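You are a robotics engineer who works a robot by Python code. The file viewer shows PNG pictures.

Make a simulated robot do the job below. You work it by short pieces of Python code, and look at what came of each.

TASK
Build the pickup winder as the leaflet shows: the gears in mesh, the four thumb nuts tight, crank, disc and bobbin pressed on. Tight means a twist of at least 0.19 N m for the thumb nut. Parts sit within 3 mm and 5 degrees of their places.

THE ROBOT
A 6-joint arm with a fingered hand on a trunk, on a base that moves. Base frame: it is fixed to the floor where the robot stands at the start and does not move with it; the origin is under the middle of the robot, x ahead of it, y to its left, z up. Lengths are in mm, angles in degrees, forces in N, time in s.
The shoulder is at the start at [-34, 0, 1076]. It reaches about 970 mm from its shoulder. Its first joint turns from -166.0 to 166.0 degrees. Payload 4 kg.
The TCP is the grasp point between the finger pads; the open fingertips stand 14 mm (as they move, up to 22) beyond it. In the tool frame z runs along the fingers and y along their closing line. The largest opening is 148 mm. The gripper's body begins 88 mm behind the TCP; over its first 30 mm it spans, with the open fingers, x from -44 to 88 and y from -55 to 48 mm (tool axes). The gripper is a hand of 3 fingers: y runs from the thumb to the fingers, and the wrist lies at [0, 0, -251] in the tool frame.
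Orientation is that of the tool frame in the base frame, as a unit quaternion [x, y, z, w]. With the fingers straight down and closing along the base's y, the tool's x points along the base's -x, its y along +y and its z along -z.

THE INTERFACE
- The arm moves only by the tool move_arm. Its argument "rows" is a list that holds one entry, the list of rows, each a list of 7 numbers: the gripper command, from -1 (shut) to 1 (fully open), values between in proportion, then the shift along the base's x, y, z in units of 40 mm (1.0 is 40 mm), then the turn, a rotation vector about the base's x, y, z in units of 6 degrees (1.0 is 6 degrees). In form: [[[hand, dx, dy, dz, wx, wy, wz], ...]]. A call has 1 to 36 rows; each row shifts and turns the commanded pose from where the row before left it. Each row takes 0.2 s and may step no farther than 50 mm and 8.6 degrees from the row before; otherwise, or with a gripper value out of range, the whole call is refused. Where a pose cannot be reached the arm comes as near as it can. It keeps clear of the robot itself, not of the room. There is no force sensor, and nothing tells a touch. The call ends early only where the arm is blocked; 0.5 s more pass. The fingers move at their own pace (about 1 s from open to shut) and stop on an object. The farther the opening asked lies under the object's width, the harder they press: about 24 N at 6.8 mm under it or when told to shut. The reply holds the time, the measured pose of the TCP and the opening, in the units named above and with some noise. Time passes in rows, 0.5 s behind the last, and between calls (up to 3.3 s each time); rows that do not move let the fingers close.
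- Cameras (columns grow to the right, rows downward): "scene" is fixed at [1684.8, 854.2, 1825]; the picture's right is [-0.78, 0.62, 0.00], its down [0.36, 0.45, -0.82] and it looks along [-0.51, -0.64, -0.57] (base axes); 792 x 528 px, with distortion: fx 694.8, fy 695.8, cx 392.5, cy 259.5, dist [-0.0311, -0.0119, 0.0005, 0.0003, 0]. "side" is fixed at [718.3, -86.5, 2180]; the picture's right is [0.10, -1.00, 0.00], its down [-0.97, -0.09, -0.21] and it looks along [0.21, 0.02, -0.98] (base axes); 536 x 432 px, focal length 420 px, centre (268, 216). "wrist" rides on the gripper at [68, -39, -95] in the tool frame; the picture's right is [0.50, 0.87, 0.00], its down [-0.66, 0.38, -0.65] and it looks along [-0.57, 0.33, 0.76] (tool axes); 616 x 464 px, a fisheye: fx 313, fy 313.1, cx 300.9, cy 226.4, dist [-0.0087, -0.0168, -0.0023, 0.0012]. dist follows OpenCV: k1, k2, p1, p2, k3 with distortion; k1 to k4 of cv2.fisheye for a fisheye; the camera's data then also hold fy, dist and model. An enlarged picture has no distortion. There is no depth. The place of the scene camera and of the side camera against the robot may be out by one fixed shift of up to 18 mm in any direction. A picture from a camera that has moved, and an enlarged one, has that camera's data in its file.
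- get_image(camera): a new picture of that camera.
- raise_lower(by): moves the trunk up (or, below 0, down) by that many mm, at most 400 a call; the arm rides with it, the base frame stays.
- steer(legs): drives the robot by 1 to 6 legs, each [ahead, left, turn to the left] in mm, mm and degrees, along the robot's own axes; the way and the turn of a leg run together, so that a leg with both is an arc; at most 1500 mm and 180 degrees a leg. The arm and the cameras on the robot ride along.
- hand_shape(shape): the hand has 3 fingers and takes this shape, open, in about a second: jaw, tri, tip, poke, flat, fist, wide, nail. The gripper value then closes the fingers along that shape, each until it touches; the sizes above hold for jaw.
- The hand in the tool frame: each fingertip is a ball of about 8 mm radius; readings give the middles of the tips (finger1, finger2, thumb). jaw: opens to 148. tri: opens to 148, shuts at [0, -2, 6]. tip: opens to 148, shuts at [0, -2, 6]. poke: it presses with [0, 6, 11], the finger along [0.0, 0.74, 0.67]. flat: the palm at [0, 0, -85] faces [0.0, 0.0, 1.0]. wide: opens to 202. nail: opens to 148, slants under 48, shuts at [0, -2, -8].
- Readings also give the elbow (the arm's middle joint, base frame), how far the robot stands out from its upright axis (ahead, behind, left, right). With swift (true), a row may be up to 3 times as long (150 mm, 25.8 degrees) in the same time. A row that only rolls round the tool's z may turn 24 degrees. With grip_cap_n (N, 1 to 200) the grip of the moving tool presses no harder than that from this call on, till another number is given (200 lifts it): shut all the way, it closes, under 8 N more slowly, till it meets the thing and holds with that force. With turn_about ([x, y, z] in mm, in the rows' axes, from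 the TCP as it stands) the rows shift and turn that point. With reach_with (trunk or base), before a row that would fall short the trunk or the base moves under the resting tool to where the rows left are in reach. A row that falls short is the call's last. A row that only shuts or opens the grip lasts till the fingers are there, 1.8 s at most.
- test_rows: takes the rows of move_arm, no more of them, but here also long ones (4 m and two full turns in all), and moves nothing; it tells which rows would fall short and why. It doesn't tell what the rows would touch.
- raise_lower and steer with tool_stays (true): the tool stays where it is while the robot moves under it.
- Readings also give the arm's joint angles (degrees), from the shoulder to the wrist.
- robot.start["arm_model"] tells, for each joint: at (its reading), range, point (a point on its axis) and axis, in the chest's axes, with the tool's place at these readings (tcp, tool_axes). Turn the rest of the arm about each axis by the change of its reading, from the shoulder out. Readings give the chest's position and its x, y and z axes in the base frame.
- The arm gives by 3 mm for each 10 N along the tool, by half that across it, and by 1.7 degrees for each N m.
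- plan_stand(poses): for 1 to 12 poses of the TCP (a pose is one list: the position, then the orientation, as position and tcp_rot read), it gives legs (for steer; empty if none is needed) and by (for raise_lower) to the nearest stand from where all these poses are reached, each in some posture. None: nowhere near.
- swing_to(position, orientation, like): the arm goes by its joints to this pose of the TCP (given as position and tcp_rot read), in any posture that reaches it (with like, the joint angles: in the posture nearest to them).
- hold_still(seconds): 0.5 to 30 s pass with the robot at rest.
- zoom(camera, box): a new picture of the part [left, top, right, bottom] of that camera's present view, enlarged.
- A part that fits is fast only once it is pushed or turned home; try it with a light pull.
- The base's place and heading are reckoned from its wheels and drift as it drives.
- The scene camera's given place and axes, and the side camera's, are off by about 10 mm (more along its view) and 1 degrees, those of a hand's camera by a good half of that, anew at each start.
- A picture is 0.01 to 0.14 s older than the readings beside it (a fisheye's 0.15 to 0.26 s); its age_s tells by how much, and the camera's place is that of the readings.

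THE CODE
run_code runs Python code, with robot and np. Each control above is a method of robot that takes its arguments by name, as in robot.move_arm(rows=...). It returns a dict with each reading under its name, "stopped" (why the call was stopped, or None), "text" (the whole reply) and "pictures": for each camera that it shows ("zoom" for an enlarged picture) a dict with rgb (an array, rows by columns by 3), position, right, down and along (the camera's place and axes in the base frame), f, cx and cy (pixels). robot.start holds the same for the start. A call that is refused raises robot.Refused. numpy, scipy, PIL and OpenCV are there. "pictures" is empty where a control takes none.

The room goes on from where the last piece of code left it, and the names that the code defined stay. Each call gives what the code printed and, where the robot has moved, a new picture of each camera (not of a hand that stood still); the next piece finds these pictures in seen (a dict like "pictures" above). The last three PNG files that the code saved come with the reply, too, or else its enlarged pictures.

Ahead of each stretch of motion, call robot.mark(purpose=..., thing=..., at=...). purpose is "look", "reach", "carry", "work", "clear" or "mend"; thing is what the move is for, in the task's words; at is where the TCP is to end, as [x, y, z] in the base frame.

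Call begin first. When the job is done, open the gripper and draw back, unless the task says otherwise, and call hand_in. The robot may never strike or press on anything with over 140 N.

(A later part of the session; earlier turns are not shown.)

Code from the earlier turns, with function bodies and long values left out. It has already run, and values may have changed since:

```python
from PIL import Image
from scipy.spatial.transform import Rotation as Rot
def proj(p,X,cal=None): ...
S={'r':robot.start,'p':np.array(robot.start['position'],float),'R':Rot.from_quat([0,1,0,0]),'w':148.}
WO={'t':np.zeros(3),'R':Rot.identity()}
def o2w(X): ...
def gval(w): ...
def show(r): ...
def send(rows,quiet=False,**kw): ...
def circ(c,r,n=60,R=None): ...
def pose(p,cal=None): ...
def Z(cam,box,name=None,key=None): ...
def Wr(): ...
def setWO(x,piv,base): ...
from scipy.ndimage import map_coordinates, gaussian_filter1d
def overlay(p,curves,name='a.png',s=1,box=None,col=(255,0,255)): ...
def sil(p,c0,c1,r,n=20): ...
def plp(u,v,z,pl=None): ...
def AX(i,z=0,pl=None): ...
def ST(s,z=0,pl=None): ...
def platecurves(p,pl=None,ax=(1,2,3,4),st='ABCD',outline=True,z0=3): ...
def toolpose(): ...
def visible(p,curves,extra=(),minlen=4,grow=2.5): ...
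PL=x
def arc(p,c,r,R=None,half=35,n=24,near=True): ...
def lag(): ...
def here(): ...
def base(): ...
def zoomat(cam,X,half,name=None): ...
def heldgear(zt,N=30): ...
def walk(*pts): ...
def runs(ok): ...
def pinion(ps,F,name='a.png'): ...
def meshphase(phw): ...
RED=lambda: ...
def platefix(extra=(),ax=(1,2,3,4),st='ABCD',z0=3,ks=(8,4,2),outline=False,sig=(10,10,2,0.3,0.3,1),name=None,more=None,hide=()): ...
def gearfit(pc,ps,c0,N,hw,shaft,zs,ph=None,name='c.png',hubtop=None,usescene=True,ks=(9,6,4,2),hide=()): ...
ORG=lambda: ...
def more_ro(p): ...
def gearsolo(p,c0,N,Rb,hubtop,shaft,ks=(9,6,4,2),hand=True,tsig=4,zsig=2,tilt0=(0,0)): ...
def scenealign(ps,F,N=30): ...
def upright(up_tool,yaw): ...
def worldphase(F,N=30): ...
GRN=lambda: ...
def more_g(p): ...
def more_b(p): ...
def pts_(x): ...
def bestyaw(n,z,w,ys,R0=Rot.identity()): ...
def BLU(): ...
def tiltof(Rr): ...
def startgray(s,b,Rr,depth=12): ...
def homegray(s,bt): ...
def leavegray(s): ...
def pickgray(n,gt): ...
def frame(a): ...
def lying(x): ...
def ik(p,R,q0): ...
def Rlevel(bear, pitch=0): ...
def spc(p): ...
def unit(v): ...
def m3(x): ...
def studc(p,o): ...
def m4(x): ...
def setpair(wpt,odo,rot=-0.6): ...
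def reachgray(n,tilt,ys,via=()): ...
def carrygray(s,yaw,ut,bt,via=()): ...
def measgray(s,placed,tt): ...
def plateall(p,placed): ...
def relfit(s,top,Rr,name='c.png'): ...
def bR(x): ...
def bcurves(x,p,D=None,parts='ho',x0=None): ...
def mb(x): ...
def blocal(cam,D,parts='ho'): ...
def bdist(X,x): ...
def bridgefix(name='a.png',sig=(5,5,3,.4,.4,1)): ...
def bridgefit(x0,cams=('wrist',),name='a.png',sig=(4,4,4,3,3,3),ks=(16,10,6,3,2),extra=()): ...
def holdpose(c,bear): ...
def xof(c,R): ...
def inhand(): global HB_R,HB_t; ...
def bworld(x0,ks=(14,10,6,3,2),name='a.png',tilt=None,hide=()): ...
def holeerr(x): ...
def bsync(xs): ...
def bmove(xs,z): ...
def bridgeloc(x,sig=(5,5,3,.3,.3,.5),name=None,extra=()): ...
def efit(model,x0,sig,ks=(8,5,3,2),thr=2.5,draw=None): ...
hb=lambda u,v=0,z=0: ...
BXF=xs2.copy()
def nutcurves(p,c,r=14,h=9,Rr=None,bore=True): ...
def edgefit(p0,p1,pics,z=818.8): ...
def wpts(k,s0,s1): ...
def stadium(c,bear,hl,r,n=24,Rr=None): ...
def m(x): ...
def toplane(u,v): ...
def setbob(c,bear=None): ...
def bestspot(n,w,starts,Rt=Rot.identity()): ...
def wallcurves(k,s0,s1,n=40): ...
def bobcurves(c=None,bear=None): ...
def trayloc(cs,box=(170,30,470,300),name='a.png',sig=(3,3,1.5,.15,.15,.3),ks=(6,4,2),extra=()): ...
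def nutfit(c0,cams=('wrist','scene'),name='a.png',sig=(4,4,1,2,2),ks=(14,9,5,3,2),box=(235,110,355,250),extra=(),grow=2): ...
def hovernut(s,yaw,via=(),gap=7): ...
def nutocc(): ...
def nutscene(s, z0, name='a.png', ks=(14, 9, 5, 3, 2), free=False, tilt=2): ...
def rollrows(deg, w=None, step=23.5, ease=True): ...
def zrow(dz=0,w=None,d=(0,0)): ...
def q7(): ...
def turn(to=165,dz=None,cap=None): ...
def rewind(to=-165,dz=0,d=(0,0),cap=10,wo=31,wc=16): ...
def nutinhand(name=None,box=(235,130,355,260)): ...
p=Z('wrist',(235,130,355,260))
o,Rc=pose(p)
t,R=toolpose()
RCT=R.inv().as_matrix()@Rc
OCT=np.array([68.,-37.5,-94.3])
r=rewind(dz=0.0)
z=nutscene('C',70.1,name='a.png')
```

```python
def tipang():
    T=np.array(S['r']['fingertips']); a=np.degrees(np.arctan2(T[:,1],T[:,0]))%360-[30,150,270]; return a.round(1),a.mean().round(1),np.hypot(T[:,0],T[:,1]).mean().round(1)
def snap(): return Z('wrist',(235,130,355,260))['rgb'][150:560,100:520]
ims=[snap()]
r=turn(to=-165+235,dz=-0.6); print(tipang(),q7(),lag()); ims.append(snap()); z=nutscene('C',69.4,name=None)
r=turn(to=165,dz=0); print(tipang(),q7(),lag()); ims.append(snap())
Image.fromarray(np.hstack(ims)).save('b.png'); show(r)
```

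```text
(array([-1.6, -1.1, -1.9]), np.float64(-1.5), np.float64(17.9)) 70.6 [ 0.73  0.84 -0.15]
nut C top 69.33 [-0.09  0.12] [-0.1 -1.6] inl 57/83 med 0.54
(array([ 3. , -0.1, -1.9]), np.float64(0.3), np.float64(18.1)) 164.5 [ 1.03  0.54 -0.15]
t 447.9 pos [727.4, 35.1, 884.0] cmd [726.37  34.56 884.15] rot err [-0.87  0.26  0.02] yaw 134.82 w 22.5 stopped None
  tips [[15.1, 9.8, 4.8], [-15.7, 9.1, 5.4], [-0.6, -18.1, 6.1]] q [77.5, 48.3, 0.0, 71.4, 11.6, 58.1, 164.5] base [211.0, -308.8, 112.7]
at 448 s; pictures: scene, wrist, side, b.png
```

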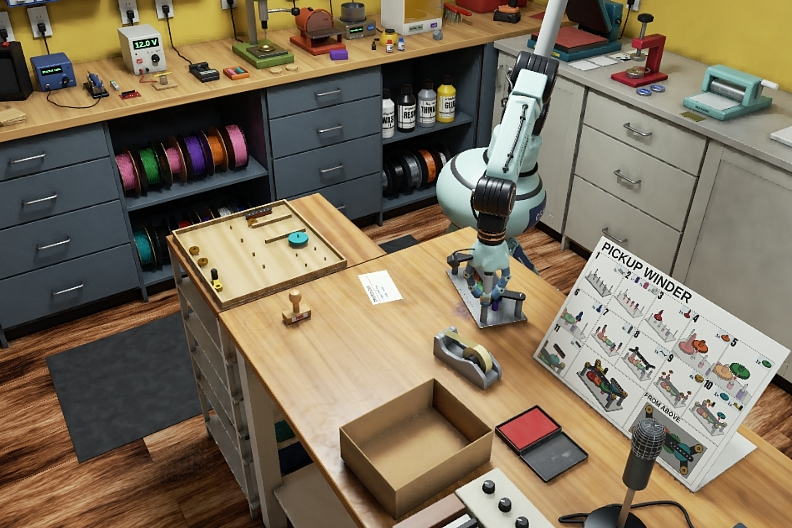

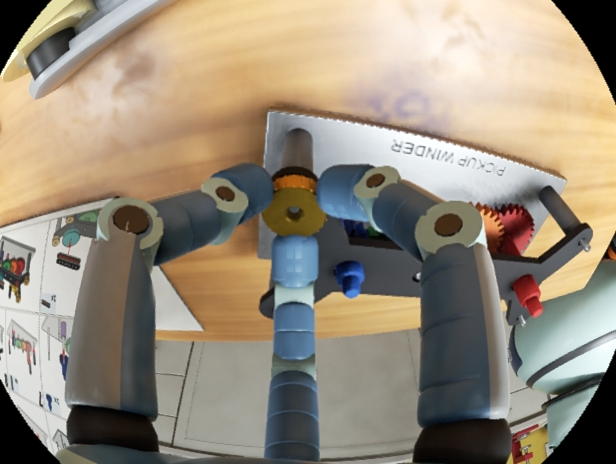

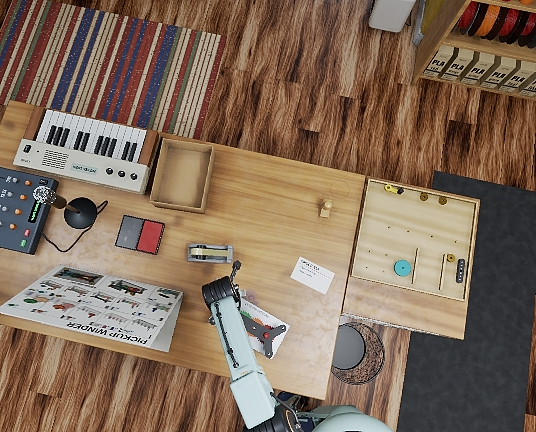

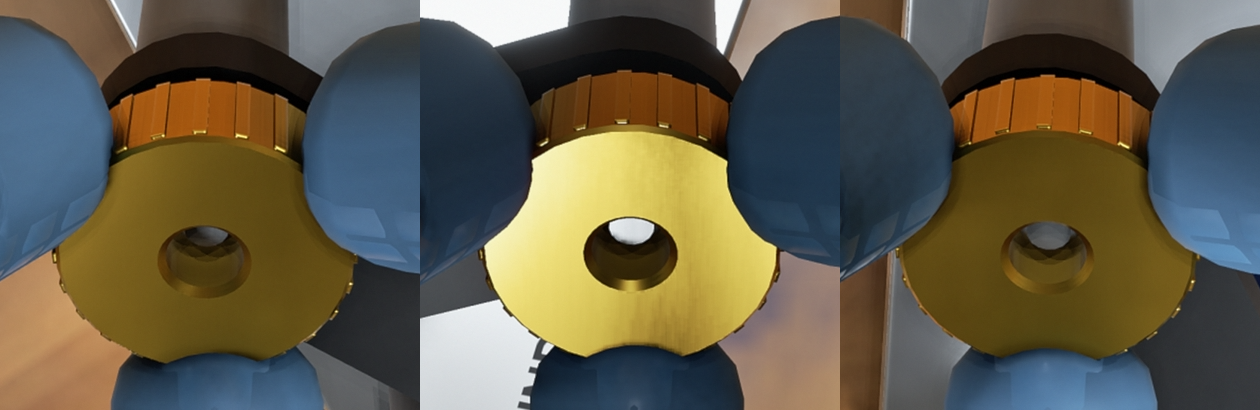

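```python
r=rewind(dz=0.2); z=nutscene('C',69.1,name=None); ims=[snap()]; print(tipang())
for i in range(7):
    r=send(rollrows(46,ease=False),quiet=True); a=tipang(); print(q7(),a,np.degrees((Rot.from_quat(r['tcp_rot'])*S['R'].inv()).as_rotvec()).round(2)); ims.append(snap())
    if abs(a[1])>4: break
Image.fromarray(np.hstack(ims[:1]+ims[-2:])).save('b.png'); z=nutscene('C',68.5)
```

```text
nut C top 69.19 [-0.08  0.1 ] [ 0.5 -2. ] inl 57/86 med 0.42
(array([-2.8, -2.2,  0. ]), np.float64(-1.7), np.float64(18.7))
-118.7 (array([ 2.4, -5.4,  0.6]), np.float64(-0.8), np.float64(18.0)) [ 0.1   0.96 -0.29]
-72.4 (array([-0.1, -5.8,  0.6]), np.float64(-1.8), np.float64(18.0)) [ 0.38  0.64 -0.12]
-26.5 (array([-10. , -12.5,   1. ]), np.float64(-7.2), np.float64(18.4)) [ 0.63  0.29 -0.26]
nut C top 68.80 [-0.05  0.07] [ 1.6 -1. ] inl 66/97 med 0.45
at 457 s; pictures: scene, wrist, side, b.png, a.png
```

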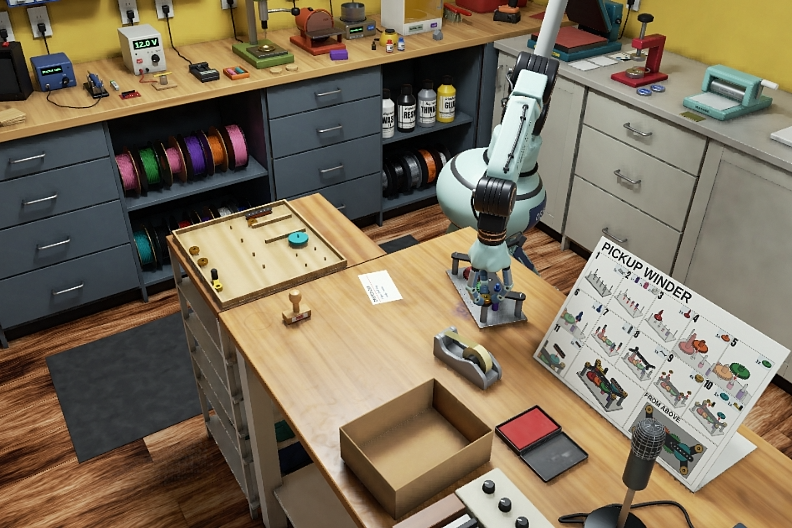

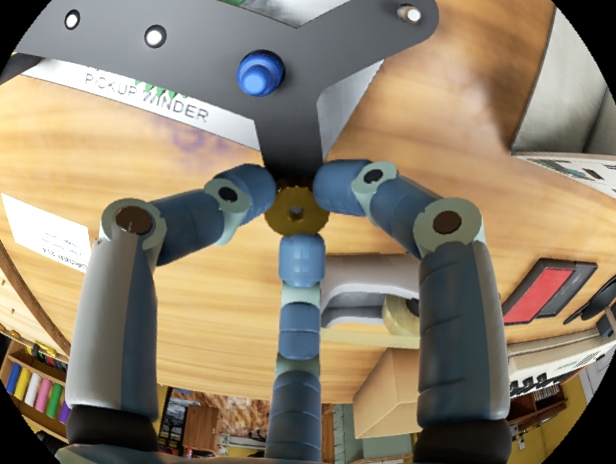

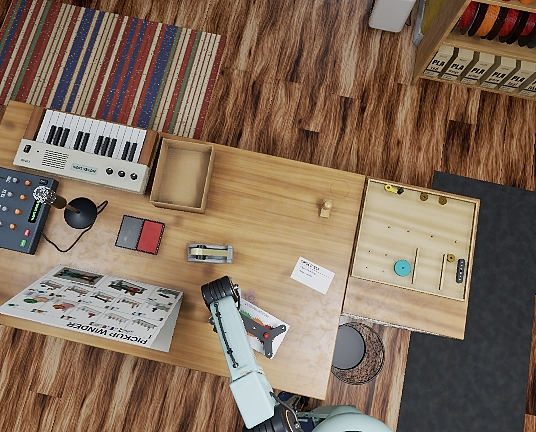

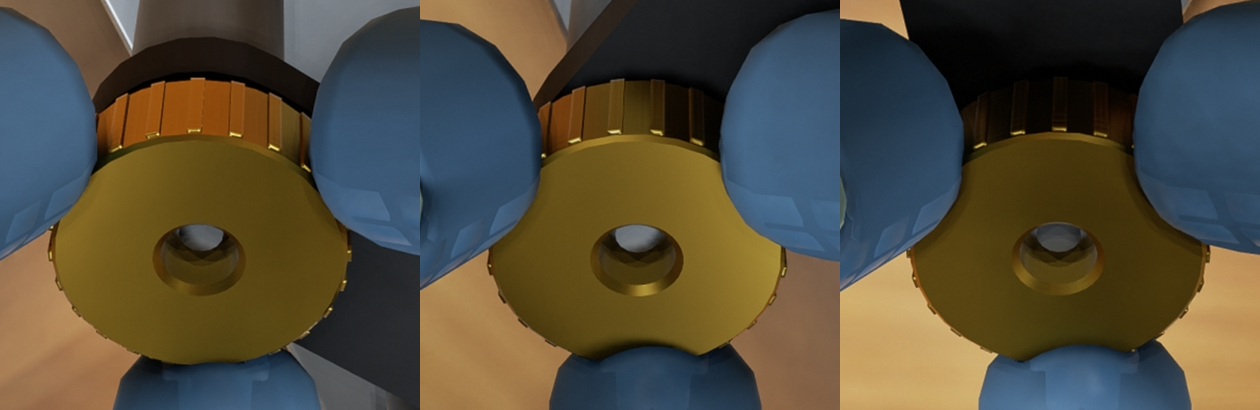

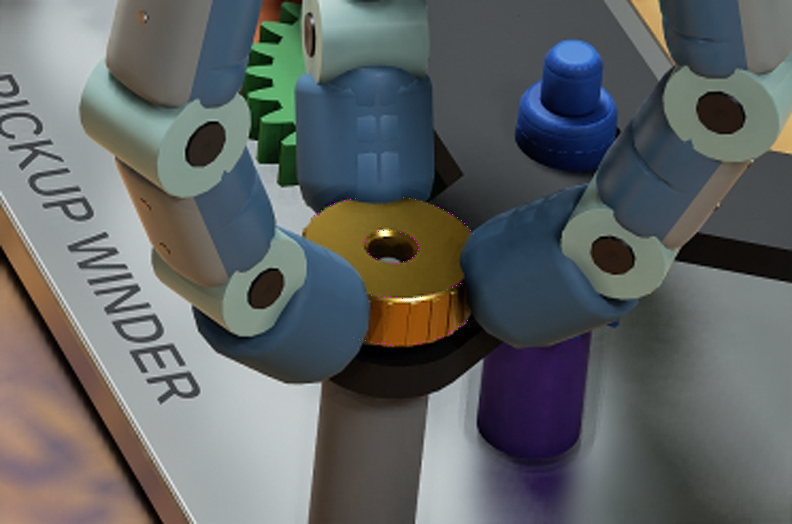

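```python
def strip(s,z=68.8,half=60):
    p=zoomat('scene',ST(s,66),9); c=ST(s,z); o,_=pose(p); a0=np.arctan2(o[1]-c[1],o[0]-c[0]); a=a0+np.radians(np.linspace(-half,half,half*8+1))
    X=np.stack([np.stack([c[0]+13.2*np.cos(a),c[1]+13.2*np.sin(a),0*a+c[2]-h],-1) for h in np.linspace(-1,9,40)]); uv=proj(p,X.reshape(-1,3))
    return np.stack([map_coordinates(p['rgb'][...,k].astype(float),[uv[:,1],uv[:,0]],order=1).reshape(40,-1) for k in range(3)],-1).astype(np.uint8)
def platepose(name=None):
    pics=[zoomat('scene',plp(0,0,20),60),zoomat('side',plp(0,0,20),50)]
    def m(x):
        pl=PL.copy(); pl[:3]=x; return pl
    t,R=toolpose(); ex=[[*(t+R.apply([68,-39,z])),28] for z in(-95,-120)]+[[*(t+R.apply([0,0,z])),56] for z in(-110,-150,-200)]+[[*(t+R.apply([0,0,-251])),80]]
    Rz=lambda a:Rot.from_euler('z',a,degrees=True); c0=np.array([PL[0],PL[1],0])
    L=[(p,C-c0) for p in pics for C in visible(p,bcurves(BXF,p,parts='o'),ex+[[*ST(s,63),14] for s in 'ABCD'])]
    x,q=efit(lambda x:[(p,c0+[x[0],x[1],0]+Rz(x[2]).apply(Q)) for p,Q in L],[0,0,0],[5,5,5],ks=(10,6,3,2)); return x.round(2),q
def yawlag(): return np.degrees((Rot.from_quat(S['r']['tcp_rot'])*S['R'].inv()).as_rotvec())[2].round(2)
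sts=[strip('C')]; print(platepose())
r=send(zrow(0,0),quiet=True,grip_cap_n=200); print(r['width'],tipang(),r['fingertips'],yawlag()); sts.append(strip('C'))
for i in range(3):
    r=send(rollrows(10,ease=False),quiet=True); print(q7(),tipang(),yawlag(),platepose()); sts.append(strip('C'))
Image.fromarray(np.vstack(sts)).resize((962,80*len(sts))).save('b.png'); Z('wrist',(235,130,355,260),'a.png')
```

```text
(array([ 0.13,  0.13, -0.08]), 'inl 180/203 med 0.20')
21.6 (array([-11.4, -12.5,  -0.3]), np.float64(-8.1), np.float64(17.5)) [[16.0, 5.4, 4.6], [-14.1, 12.9, 6.3], [-0.1, -16.6, 4.7]] -0.23
-16.5 (array([-3.1, -9.2, -0.3]), np.float64(-4.2), np.float64(17.3)) -0.09 (array([ 0.17,  0.09, -0.14]), 'inl 190/213 med 0.21')
-6.5 (array([ 1.4, -9.2, -0.3]), np.float64(-2.7), np.float64(17.5)) -0.04 (array([ 0.29, -0.08, -0.32]), 'inl 188/212 med 0.21')
3.0 (array([ 0.7, -6.9, -0.3]), np.float64(-2.2), np.float64(17.3)) 0.36 (array([ 0.42, -0.28, -0.52]), 'inl 189/212 med 0.19')
at 459 s; pictures: scene, wrist, side, b.png, a.png
```

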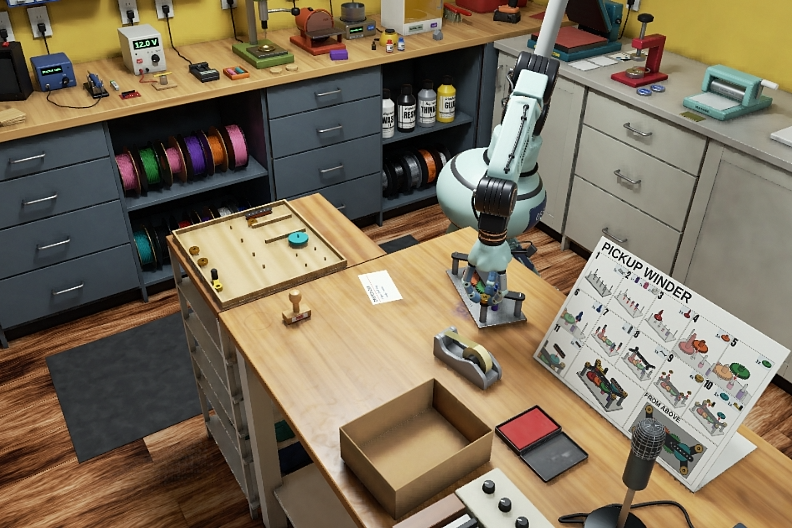

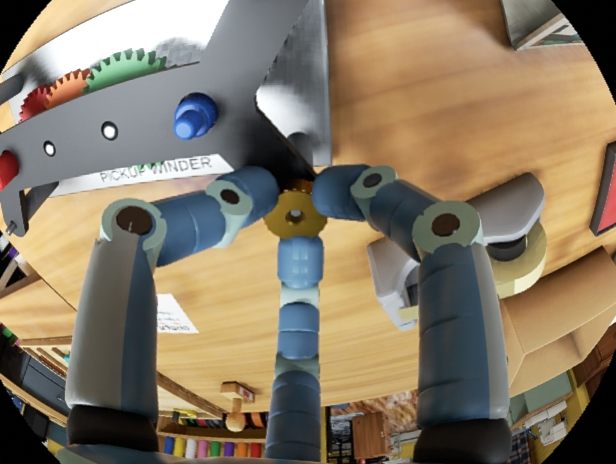

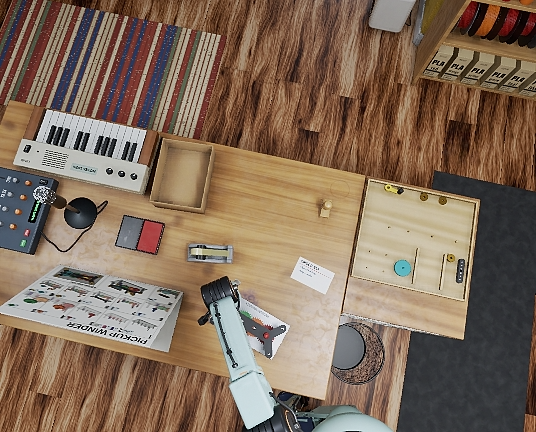

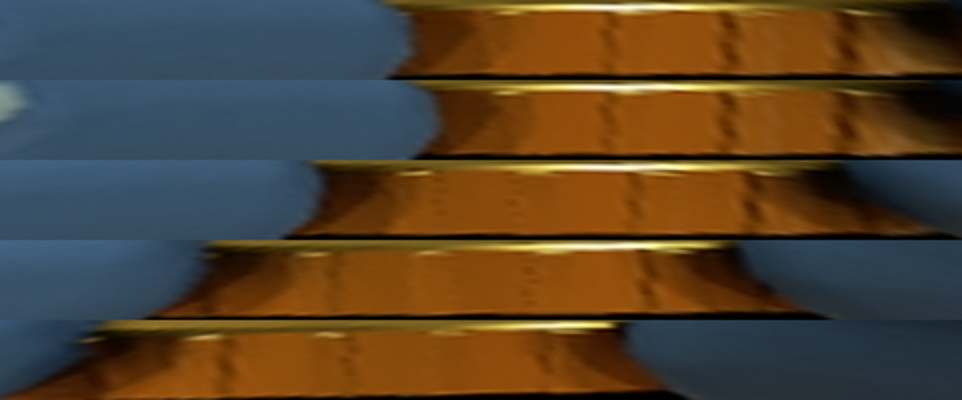

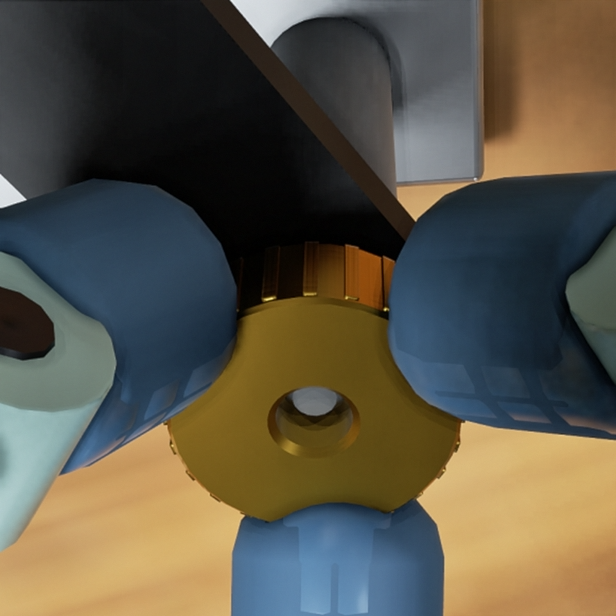

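```python
def platepose():
    pics=[zoomat('scene',plp(0,0,10),60),zoomat('side',plp(0,0,10),50)]
    t,R=toolpose(); ex=[[*(t+R.apply([68,-39,z])),28] for z in(-95,-120)]+[[*(t+R.apply([0,0,z])),56] for z in(-110,-150,-200)]+[[*(t+R.apply([0,0,-251])),80]]
    ex+=[[*ST(s,z),14 if z>50 else 9] for s in 'ABCD' for z in range(4,70,6)]+[[*plp(u,0,53),20] for u in range(-70,71,10)]+RED()+ORG()+GRN()
    Rz=lambda a:Rot.from_euler('z',a,degrees=True); c0=np.array([PL[0],PL[1],0])
    L=[(p,C-c0) for p in pics for C in visible(p,platecurves(p,ax=(),st=''),ex)]
    x,q=efit(lambda x:[(p,c0+[x[0],x[1],0]+Rz(x[2]).apply(Q)) for p,Q in L],[0,0,0],[5,5,5],ks=(8,5,3,2)); return x.round(2),q
def wstrip(half=50):
    p=Z('wrist',(255,160,335,240)); return np.array(Image.fromarray(p['rgb']).crop((0,60,616,300)).resize((462,180)))
print(platepose(),nutscene('C',68.7,name=None)); sts=[wstrip()]
for i in range(4):
    r=send(rollrows(15,ease=False),quiet=True); a=tipang(); pp_=platepose(); print(q7(),a,yawlag(),pp_); sts.append(wstrip())
    if abs(pp_[0][2])>1 or a[1]<-12: break
Image.fromarray(np.vstack(sts)).save('b.png'); print(nutscene('C',68.7))
```

```text
nut C top 68.69 [ 0.74 -0.84] [-0.5  0.4] inl 64/98 med 0.63
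(array([ 0.57,  0.43, -0.34]), 'inl 159/235 med 0.32') 68.6854982021174
17.9 (array([ 2.9, -3.3, -0.3]), np.float64(-0.2), np.float64(17.6)) 0.4 (array([ 0.64,  0.25, -0.52]), 'inl 168/240 med 0.28')
33.5 (array([117.9,  76. ,   2. ]), np.float64(65.3), np.float64(12.9)) -0.11 (array([ 2.  ,  0.32, -1.23]), 'inl 168/236 med 0.30')
nut C top 67.73 [ 0.2  -0.22] [-1.7 -0.1] inl 11/54 med 1.01
67.73169111612026
at 461 s; pictures: scene, wrist, side, b.png, a.png
```

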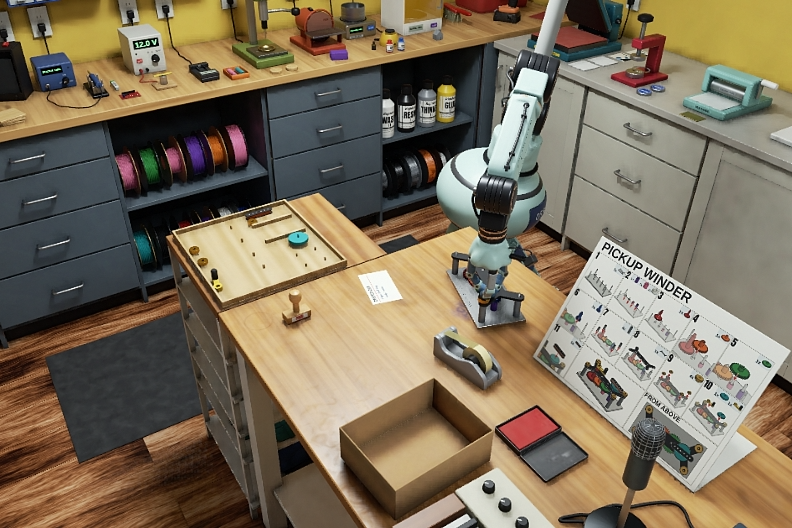

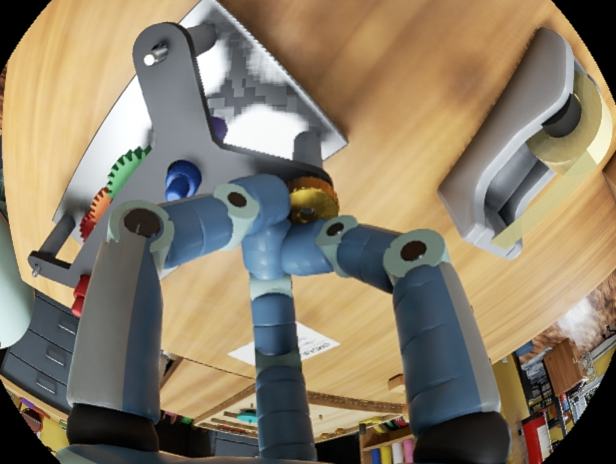

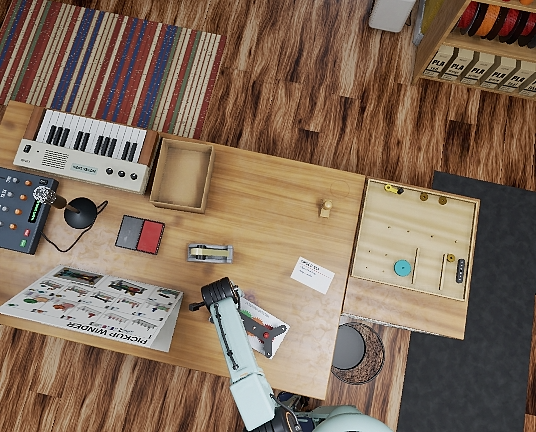

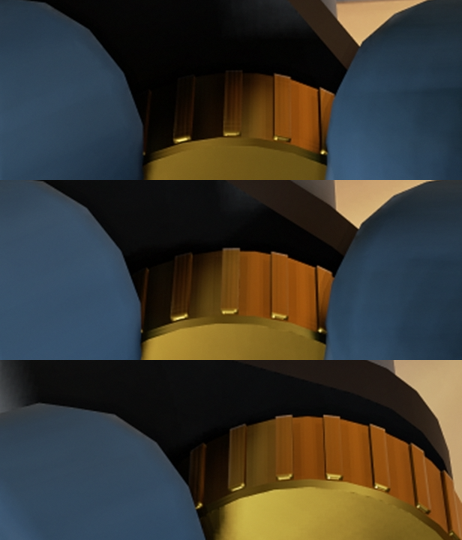

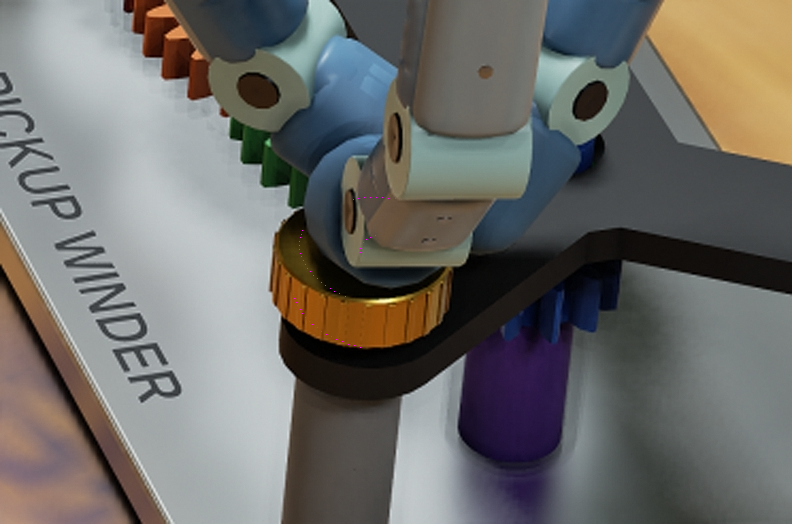

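```python
robot.mark(purpose='mend',thing='thumb nut',at=[float(v) for v in here()+[0,0,14]])
r=send(zrow(8,20)+zrow(8,32)+zrow(0)+zrow(0),grip_cap_n=12)
def plateupdate(name=None,bridge=True):
    # refit plate and bridge (x, y, turn) from the fixed cameras
    global BXF
    t,R=toolpose(); ex=[[*(t+R.apply([68,-39,z])),28] for z in(-95,-120)]+[[*(t+R.apply([0,0,z])),56] for z in(-110,-150,-200)]+[[*(t+R.apply([0,0,-251])),80]]
    nuts=[[*ST(s,63),14.5] for s in NUTON]
    pics=[zoomat('scene',plp(u,0,25),42) for u in(-70,70)]+[zoomat('side',plp(u,0,25),30) for u in(-70,70)]
    Rz=lambda a:Rot.from_euler('z',a,degrees=True); c0=np.array([PL[0],PL[1],0])
    occ=ex+nuts+[[*ST(s,z),13 if z>48 else 9] for s in 'ABCD' for z in range(4,58,6)]+[[*plp(u,0,53),20] for u in range(-70,71,10)]+RED()+ORG()+GRN()
    L=[(p,C-c0) for p in pics for C in visible(p,platecurves(p,ax=(),st=''),occ)]
    Lb=[(p,C-c0) for p in pics for C in visible(p,bcurves(BXF,p,parts='o'),ex+nuts)]
    xb,qb=efit(lambda x:[(p,c0+[x[0],x[1],0]+Rz(x[2]).apply(Q)) for p,Q in Lb],[0,0,0],[5,5,5],ks=(20,12,6,3,2))
    x,q=efit(lambda x:[(p,c0+[x[0],x[1],0]+Rz(x[2]).apply(Q)) for p,Q in L],xb,[2,2,2],ks=(6,3,2))
    print('plate',x.round(2),q,'bridge',xb.round(2),qb)
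    if name:
        ims=[overlay(p,[c0+[x[0],x[1],0]+Rz(x[2]).apply(Q) for q_,Q in L if q_ is p]+[c0+[xb[0],xb[1],0]+Rz(xb[2]).apply(Q) for q_,Q in Lb if q_ is p],None) for p in pics]; ims=[np.array(i.resize((int(i.width*430/i.height),430))) for i in ims]
        Image.fromarray(np.vstack([np.hstack([ims[0],ims[2]]),np.hstack([ims[1],ims[3]])])).save(name)
    return x,xb,c0
def plateapply(x,xb,c0):
    global BXF
    PL[0]+=x[0]; PL[1]+=x[1]; PL[2]+=x[2]; Rz=Rot.from_euler('z',xb[2],degrees=True)
    BXF=BXF.copy(); BXF[:3]=c0+[xb[0],xb[1],0]+Rz.apply(BXF[:3]-c0); BXF[3]+=xb[2]
NUTON='C'; PL0=PL.copy(); u=plateupdate('a.png')
zoomat('scene',ST('C',66),14,'b.png')
```

```text
t 463.5 pos [726.9, 34.5, 899.9] cmd [726.37  34.56 900.35] rot err [ 0.45 -0.84 -0.11] yaw -93.81 w 0.0 stopped None
  tips [[6.7, 4.4, 5.8], [-5.2, 3.1, 6.9], [-0.1, -3.8, 7.8]] q [77.6, 47.1, 0.0, 70.9, 10.9, 59.9, 33.5] base [211.0, -308.8, 112.7]
plate [ 1.69  0.39 -1.26] inl 159/252 med 0.30 bridge [ 1.79 -0.4  -1.33] inl 370/440 med 0.29
at 463 s; pictures: scene, wrist, side, a.png, b.png
```

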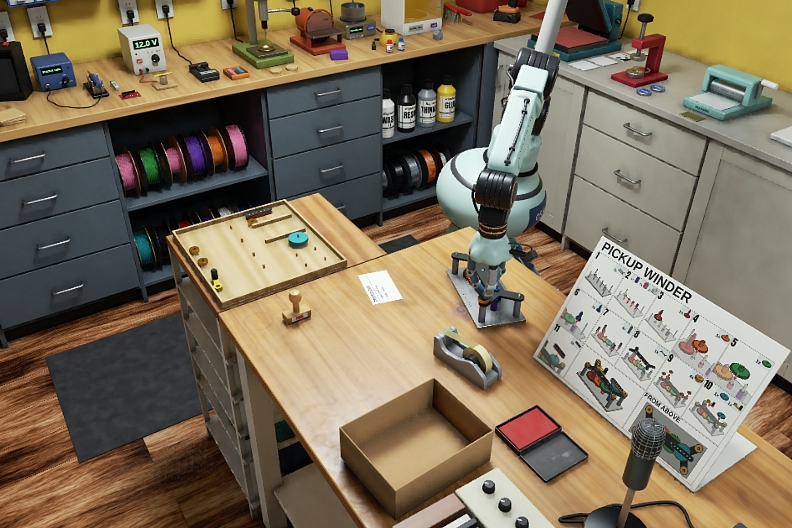

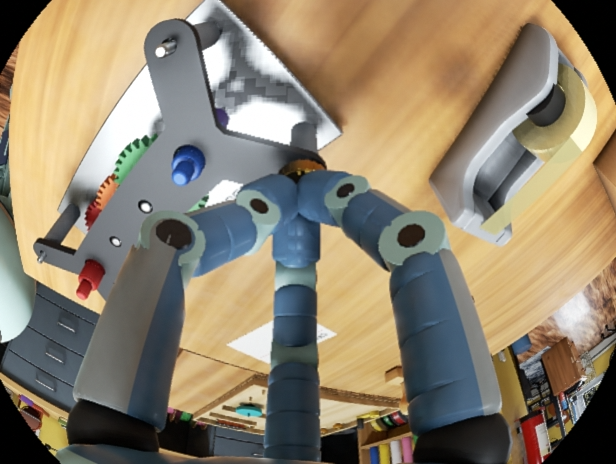

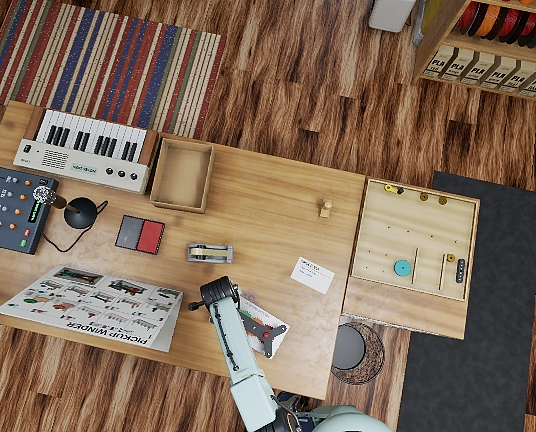

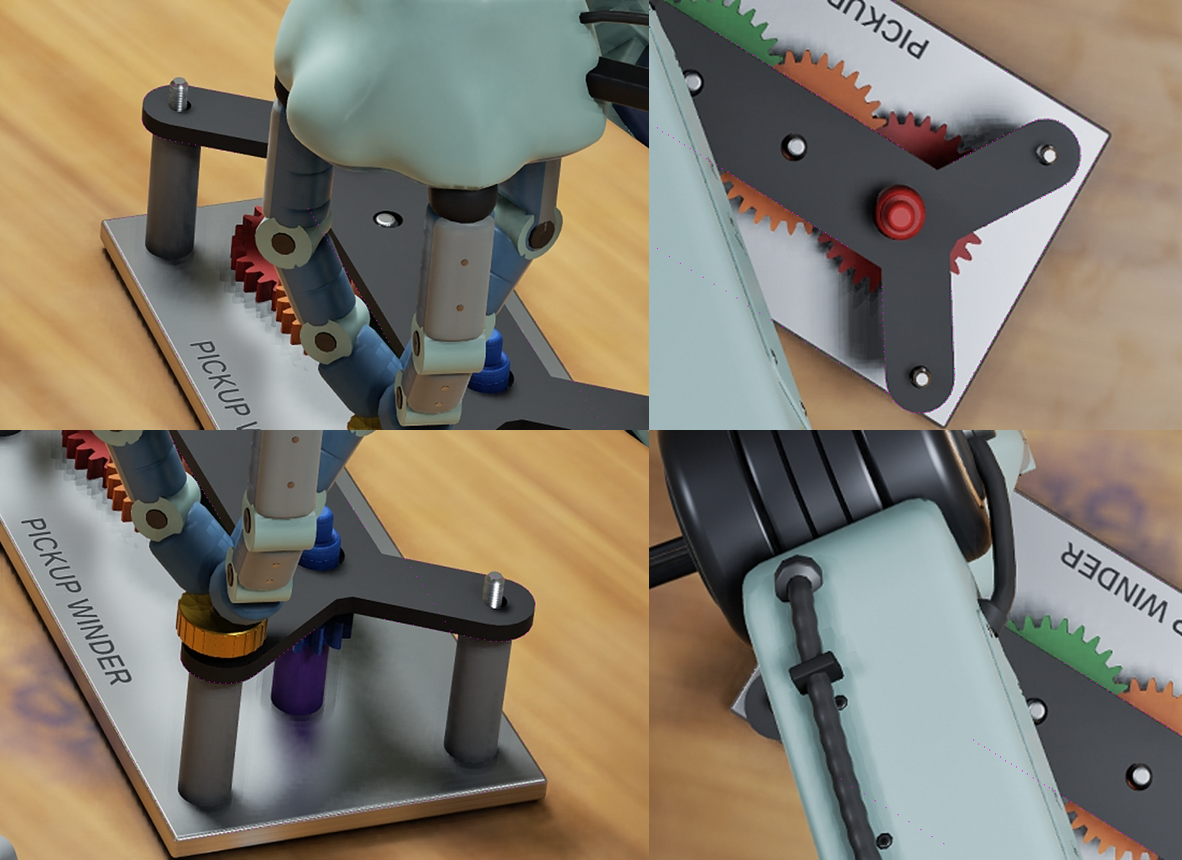

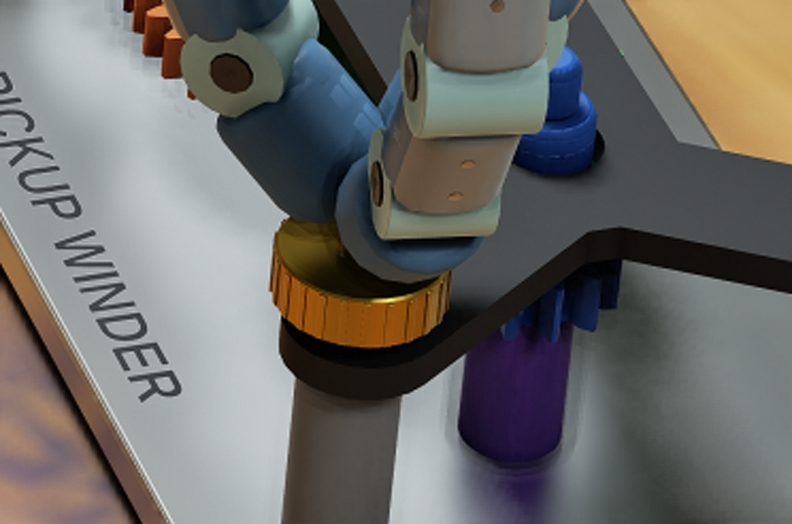

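```python
r=send(zrow(0,33),quiet=True); plateapply(*u)
def studfix(name=None,apply=True):
    t,R=toolpose(); ex=[[*(t+R.apply([68,-39,z])),28] for z in(-95,-120)]+[[*(t+R.apply([0,0,z])),56] for z in(-110,-150,-200)]+[[*(t+R.apply([0,0,-251])),80]]
    sh=np.array([*(base()[0]+[13,-31]),1300.]); wr=t+R.apply([0,0,-251]); ex+=[[*(wr+(sh-wr)*k),60] for k in np.linspace(0,.6,7)]
    c0=np.array([PL[0],PL[1],0]); Rz=lambda a:Rot.from_euler('z',a,degrees=True); L=[]; pics=[]
    for cam in('scene','side'):
        for s in 'ABCD':
            p=zoomat(cam,ST(s,60),10)
            if s in NUTON: cs=[circ(ST(s,NZT[s]),13,70),circ(ST(s,NZT[s]),4.05,24)]
            else: cs=[circ(ST(s,PL[10]),2.0,20)]+(sil(p,ST(s,58),ST(s,63),3,10) if cam=='scene' else [])
            v=visible(p,cs,ex); L+=[(p,C-c0) for C in v]; pics.append(p)
        for i in(2,3):
            p=zoomat(cam,AX(i,56),10); L+=[(p,C-c0) for C in visible(p,[circ(AX(i,PL[9]),2.6,20)],ex)] if cam=='side' else []
    m=lambda x:[(p,c0+[x[0],x[1],0]+Rz(x[2]).apply(Q)) for p,Q in L]
    x,q=efit(m,[0,0,0],[2,2,2],ks=(10,6,3,2)); print('studs',x.round(2),q)
    if name: Image.fromarray(np.vstack([np.hstack([np.array(overlay(p,[C for q_,C in m(x) if q_ is p],None).crop((p['rgb'].shape[1]//2-150,p['rgb'].shape[0]//2-150,p['rgb'].shape[1]//2+150,p['rgb'].shape[0]//2+150))) for p in g]) for g in(pics[:4],pics[4:])])).save(name)
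    if apply: PL[:3]+=x
    return x
NZT={'C':68.6}
studfix('a.png'); print(PL[:3],PL0[:3],ST('C',0),BXF); NZT['C']=nutscene('C',68.6,name='b.png')
```

```text
studs [-0.16 -1.03 -0.01] inl 97/141 med 0.56
[660.71 -51.15  64.98] [659.18 -50.51  66.25] [740.91  19.33 811.84] [660.35 -50.33 867.79  64.97   0.05   0.03]
nut C top 68.27 [-0.05  0.05] [0.3 0.3] inl 74/96 med 0.42
at 464 s; pictures: scene, wrist, side, a.png, b.png
```

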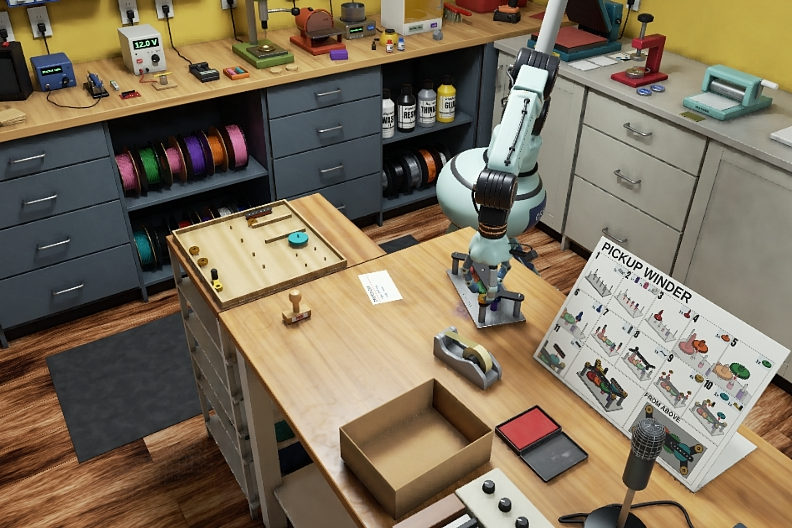

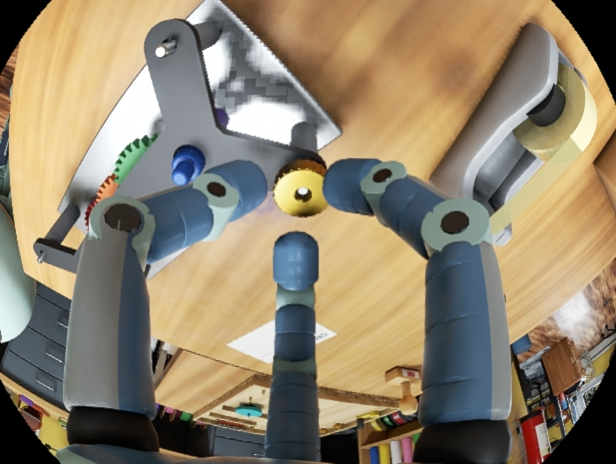

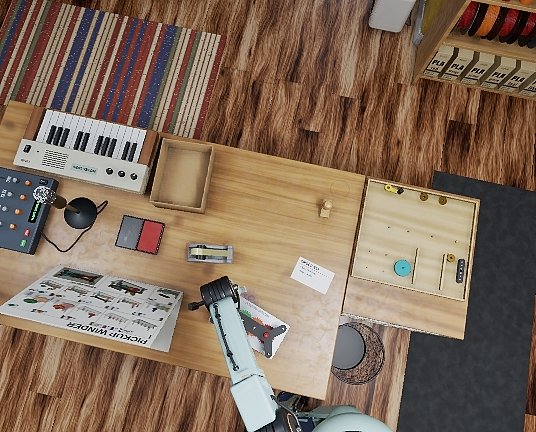

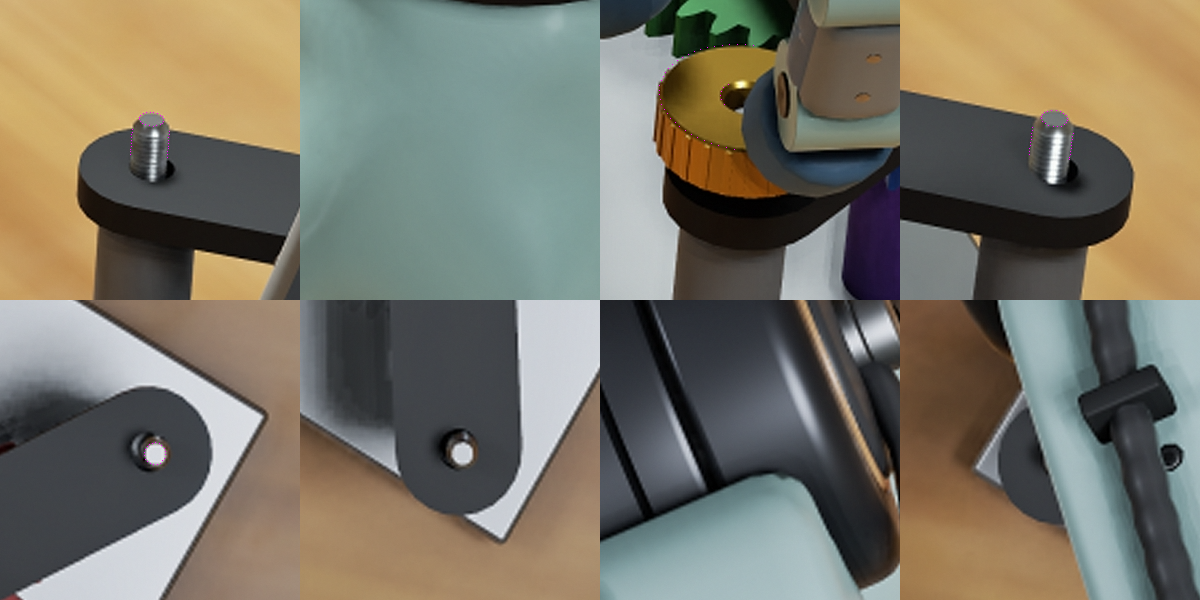

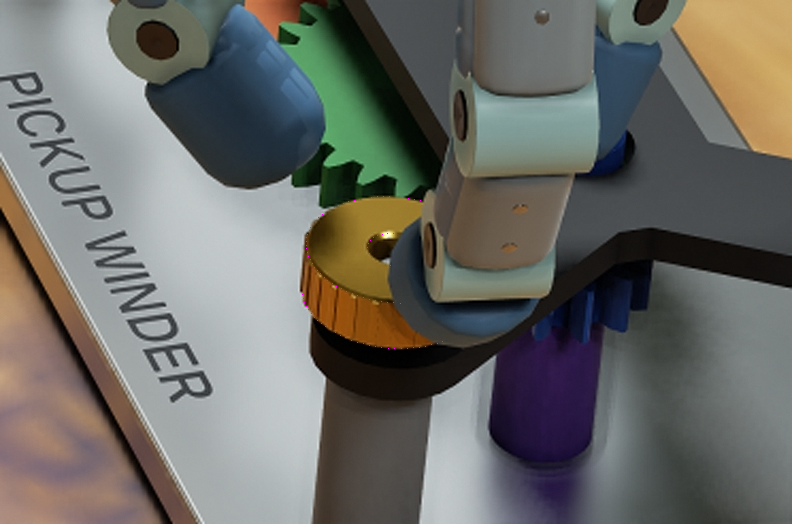

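```python
robot.mark(purpose='work',thing='thumb nut',at=[*[float(v) for v in ST('C',0)[:2]],884.])
def camyaw():
    # true turn of the hand against its command, from the wrist picture of the fixed plate
    keepWO=(WO['R'],WO['t'].copy()); import io,contextlib
    with contextlib.redirect_stdout(io.StringIO()):
        pr=Wr(); pics=[pr,Z('wrist',[150,0,470,200]),Z('wrist',[30,0,260,200]),Z('wrist',[350,0,590,200])]
        t,R=toolpose(); occ=[[*ST(s,63),14.5] for s in NUTON]+[[*AX(1,z),9] for z in(58,64,70,78)]+[[*AX(4,z),8] for z in(58,62,68)]
        feats=[(p,C) for p in pics for C in visible(p,bcurves(BXF,p,parts='o'),occ,grow=5)]
        base_=(WO['R'],WO['t'].copy()); piv=o2w(S['r']['position'])
        def m(x): setWO(x,piv,base_); return feats
        x,q=efit(m,np.zeros(6),(3,3,3,.5,.5,1),ks=(12,8,5,3,2)); setWO(x,piv,base_)
    o,Rc=pose(pr); Rt=Rot.from_matrix(Rc@RCT.T); tt=o-Rt.apply(OCT); WO['R'],WO['t']=keepWO
    return np.degrees((Rt*(WO['R']*S['R']).inv()).as_rotvec()).round(2),tt.round(1),q
send(rollrows(-100-q7())+zrow(-8,d=(2.84,-1.6))+zrow(-5)+zrow(-3.4),quiet=True); print(S['p'],lag())
r=send(zrow(0,16),quiet=True,grip_cap_n=12); print(r['width'],tipang(),r['fingertips'],camyaw()); ims=[snap()]
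for i in range(5):
    r=send(rollrows(30,ease=False),quiet=True); a=tipang(); cy=camyaw(); print(q7(),a,yawlag(),cy); ims.append(snap())
    if a[1]<-5: break
Image.fromarray(np.vstack([np.hstack((ims+[ims[0]*0]*6)[k:k+3]) for k in(0,3)])).save('b.png')
```

```text
[729.23  32.99 883.95] [ 0.37 -0.69  0.65]
22.6 (array([-3.2,  2.2,  0.9]), np.float64(-0.0), np.float64(18.4)) [[16.6, 8.4, 5.8], [-16.3, 8.6, 6.3], [0.3, -18.2, 4.8]] (array([-0.27,  0.61,  0.22]), array([740.4,  19.9, 886.5]), 'inl 232/235 med 0.18')
-70.5 (array([-3.9, -7.9,  0.9]), np.float64(-3.6), np.float64(18.1)) 0.54 (array([0.71, 0.66, 0.28]), array([740.2,  21.8, 882.8]), 'inl 283/295 med 0.12')
-40.2 (array([-0.1,  4. ,  0.9]), np.float64(1.6), np.float64(18.2)) 0.4 (array([ 0.33, -0.41,  0.65]), array([739.8,  20.5, 882.4]), 'inl 132/372 med 0.62')
-10.1 (array([-2.4, 12.5, -0.9]), np.float64(3.1), np.float64(14.4)) 0.05 (array([ 0.39, -0.5 ,  0.26]), array([740.4,  18.6, 883.1]), 'inl 104/440 med 0.83')
19.4 (array([-22. , -12.2,  -0.9]), np.float64(-11.7), np.float64(14.6)) 0.02 (array([ 2.29, -1.72,  1.22]), array([736.1,  16. , 887.3]), 'inl 58/325 med 0.71')
at 472 s; pictures: scene, wrist, side, b.png
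```

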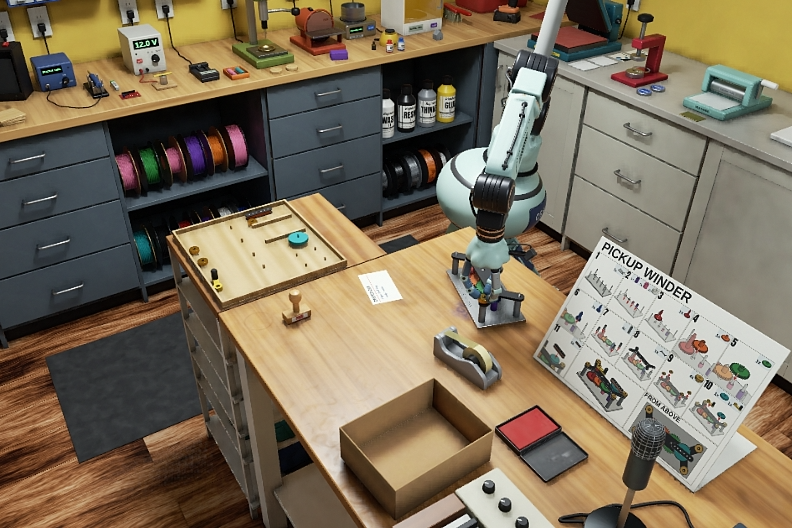

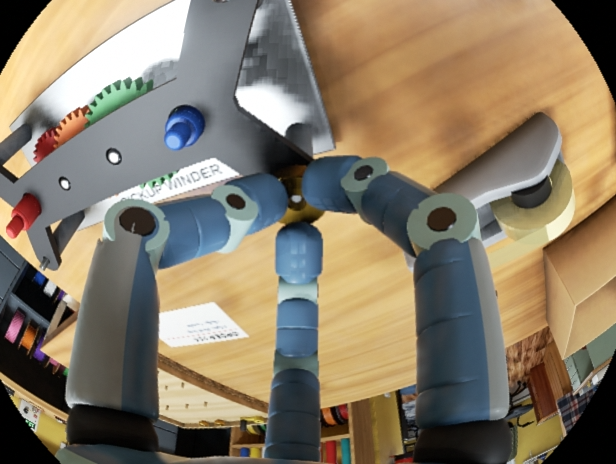

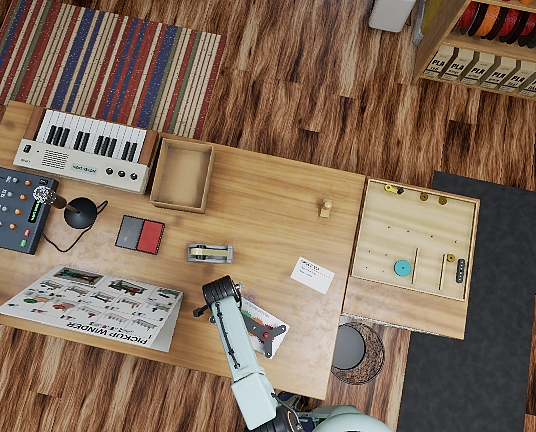

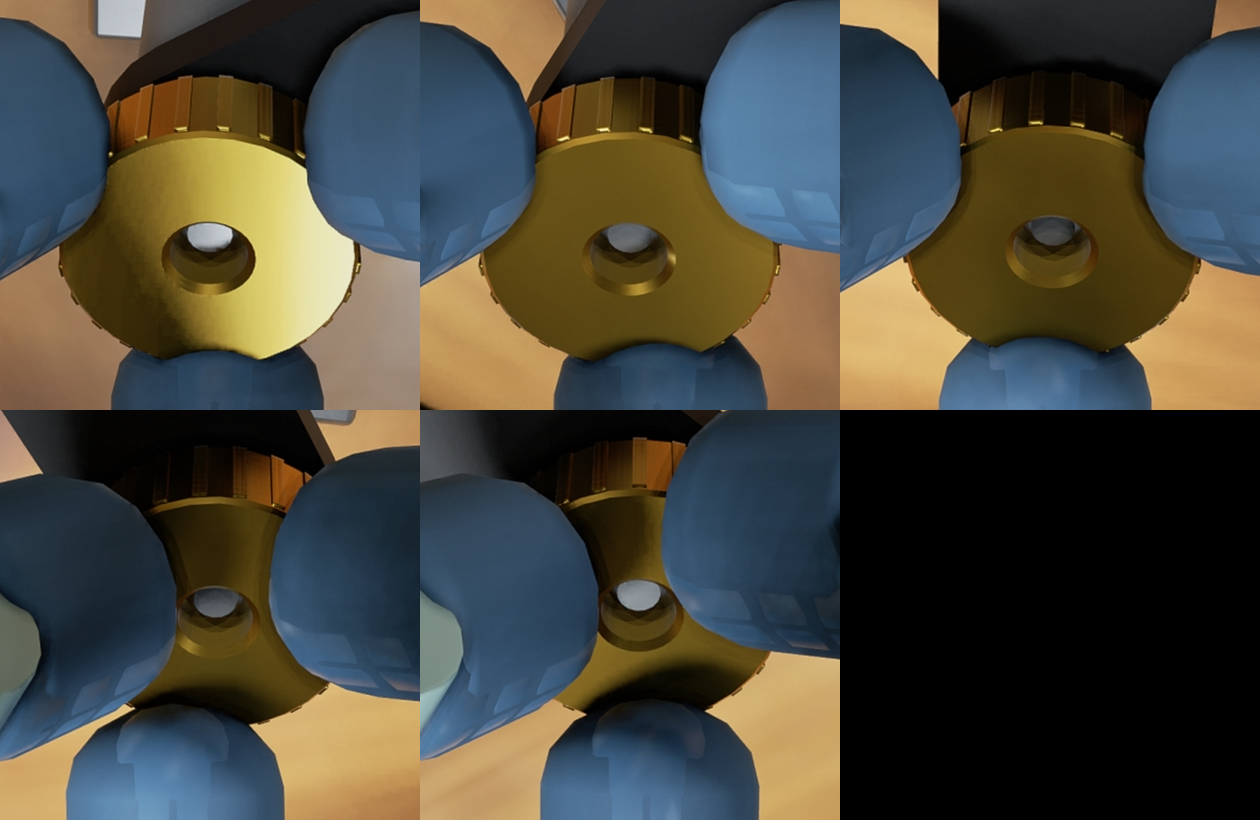

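```python
print(lag(),S['r']['fingertips'])
r=send(zrow(0,34)+zrow(0,34)); print(lag())
u=plateupdate(); PLb=PL.copy(); xb=u[1]; plateapply(xb,xb,u[2]); studfix('a.png'); print(PL[:3]-PLb[:3],ST('C',0)); NZT['C']=nutscene('C',68.4,name='b.png'); print(camyaw()); Z('wrist',(235,130,355,260),'c.png')
```

```text
[ 2.17 -1.69  6.75] [[16.4, 2.3, 4.1], [-10.9, 9.9, 4.4], [-0.2, -12.6, 3.3]]
t 473.6 pos [729.7, 32.0, 885.1] cmd [729.23  32.99 883.95] rot err [ 0.78 -0.58 -0.14] yaw -80.34 w 33.5 stopped None
  tips [[22.3, 12.8, 6.3], [-22.0, 13.1, 5.6], [0.1, -24.7, 6.3]] q [77.7, 48.3, 0.0, 71.3, 11.4, 58.1, 19.4] base [211.0, -308.8, 112.7]
[ 0.47 -0.99  1.15]
plate [0.16 1.03 0.02] inl 162/250 med 0.29 bridge [-0.02 -0.03 -0.04] inl 338/390 med 0.25
studs [0.04 0.04 0.03] inl 134/172 med 0.48
[ 0.02  0.01 -0.  ] [740.93  19.34 811.84]
nut C top 68.54 [ 0.02 -0.02] [ 1.1 -1.1] inl 87/118 med 0.45
(array([ 0.82, -0.85, -0.17]), array([742.4,  18.7, 884.7]), 'inl 298/311 med 0.21')
at 474 s; pictures: scene, wrist, side, a.png, b.png, c.png
```

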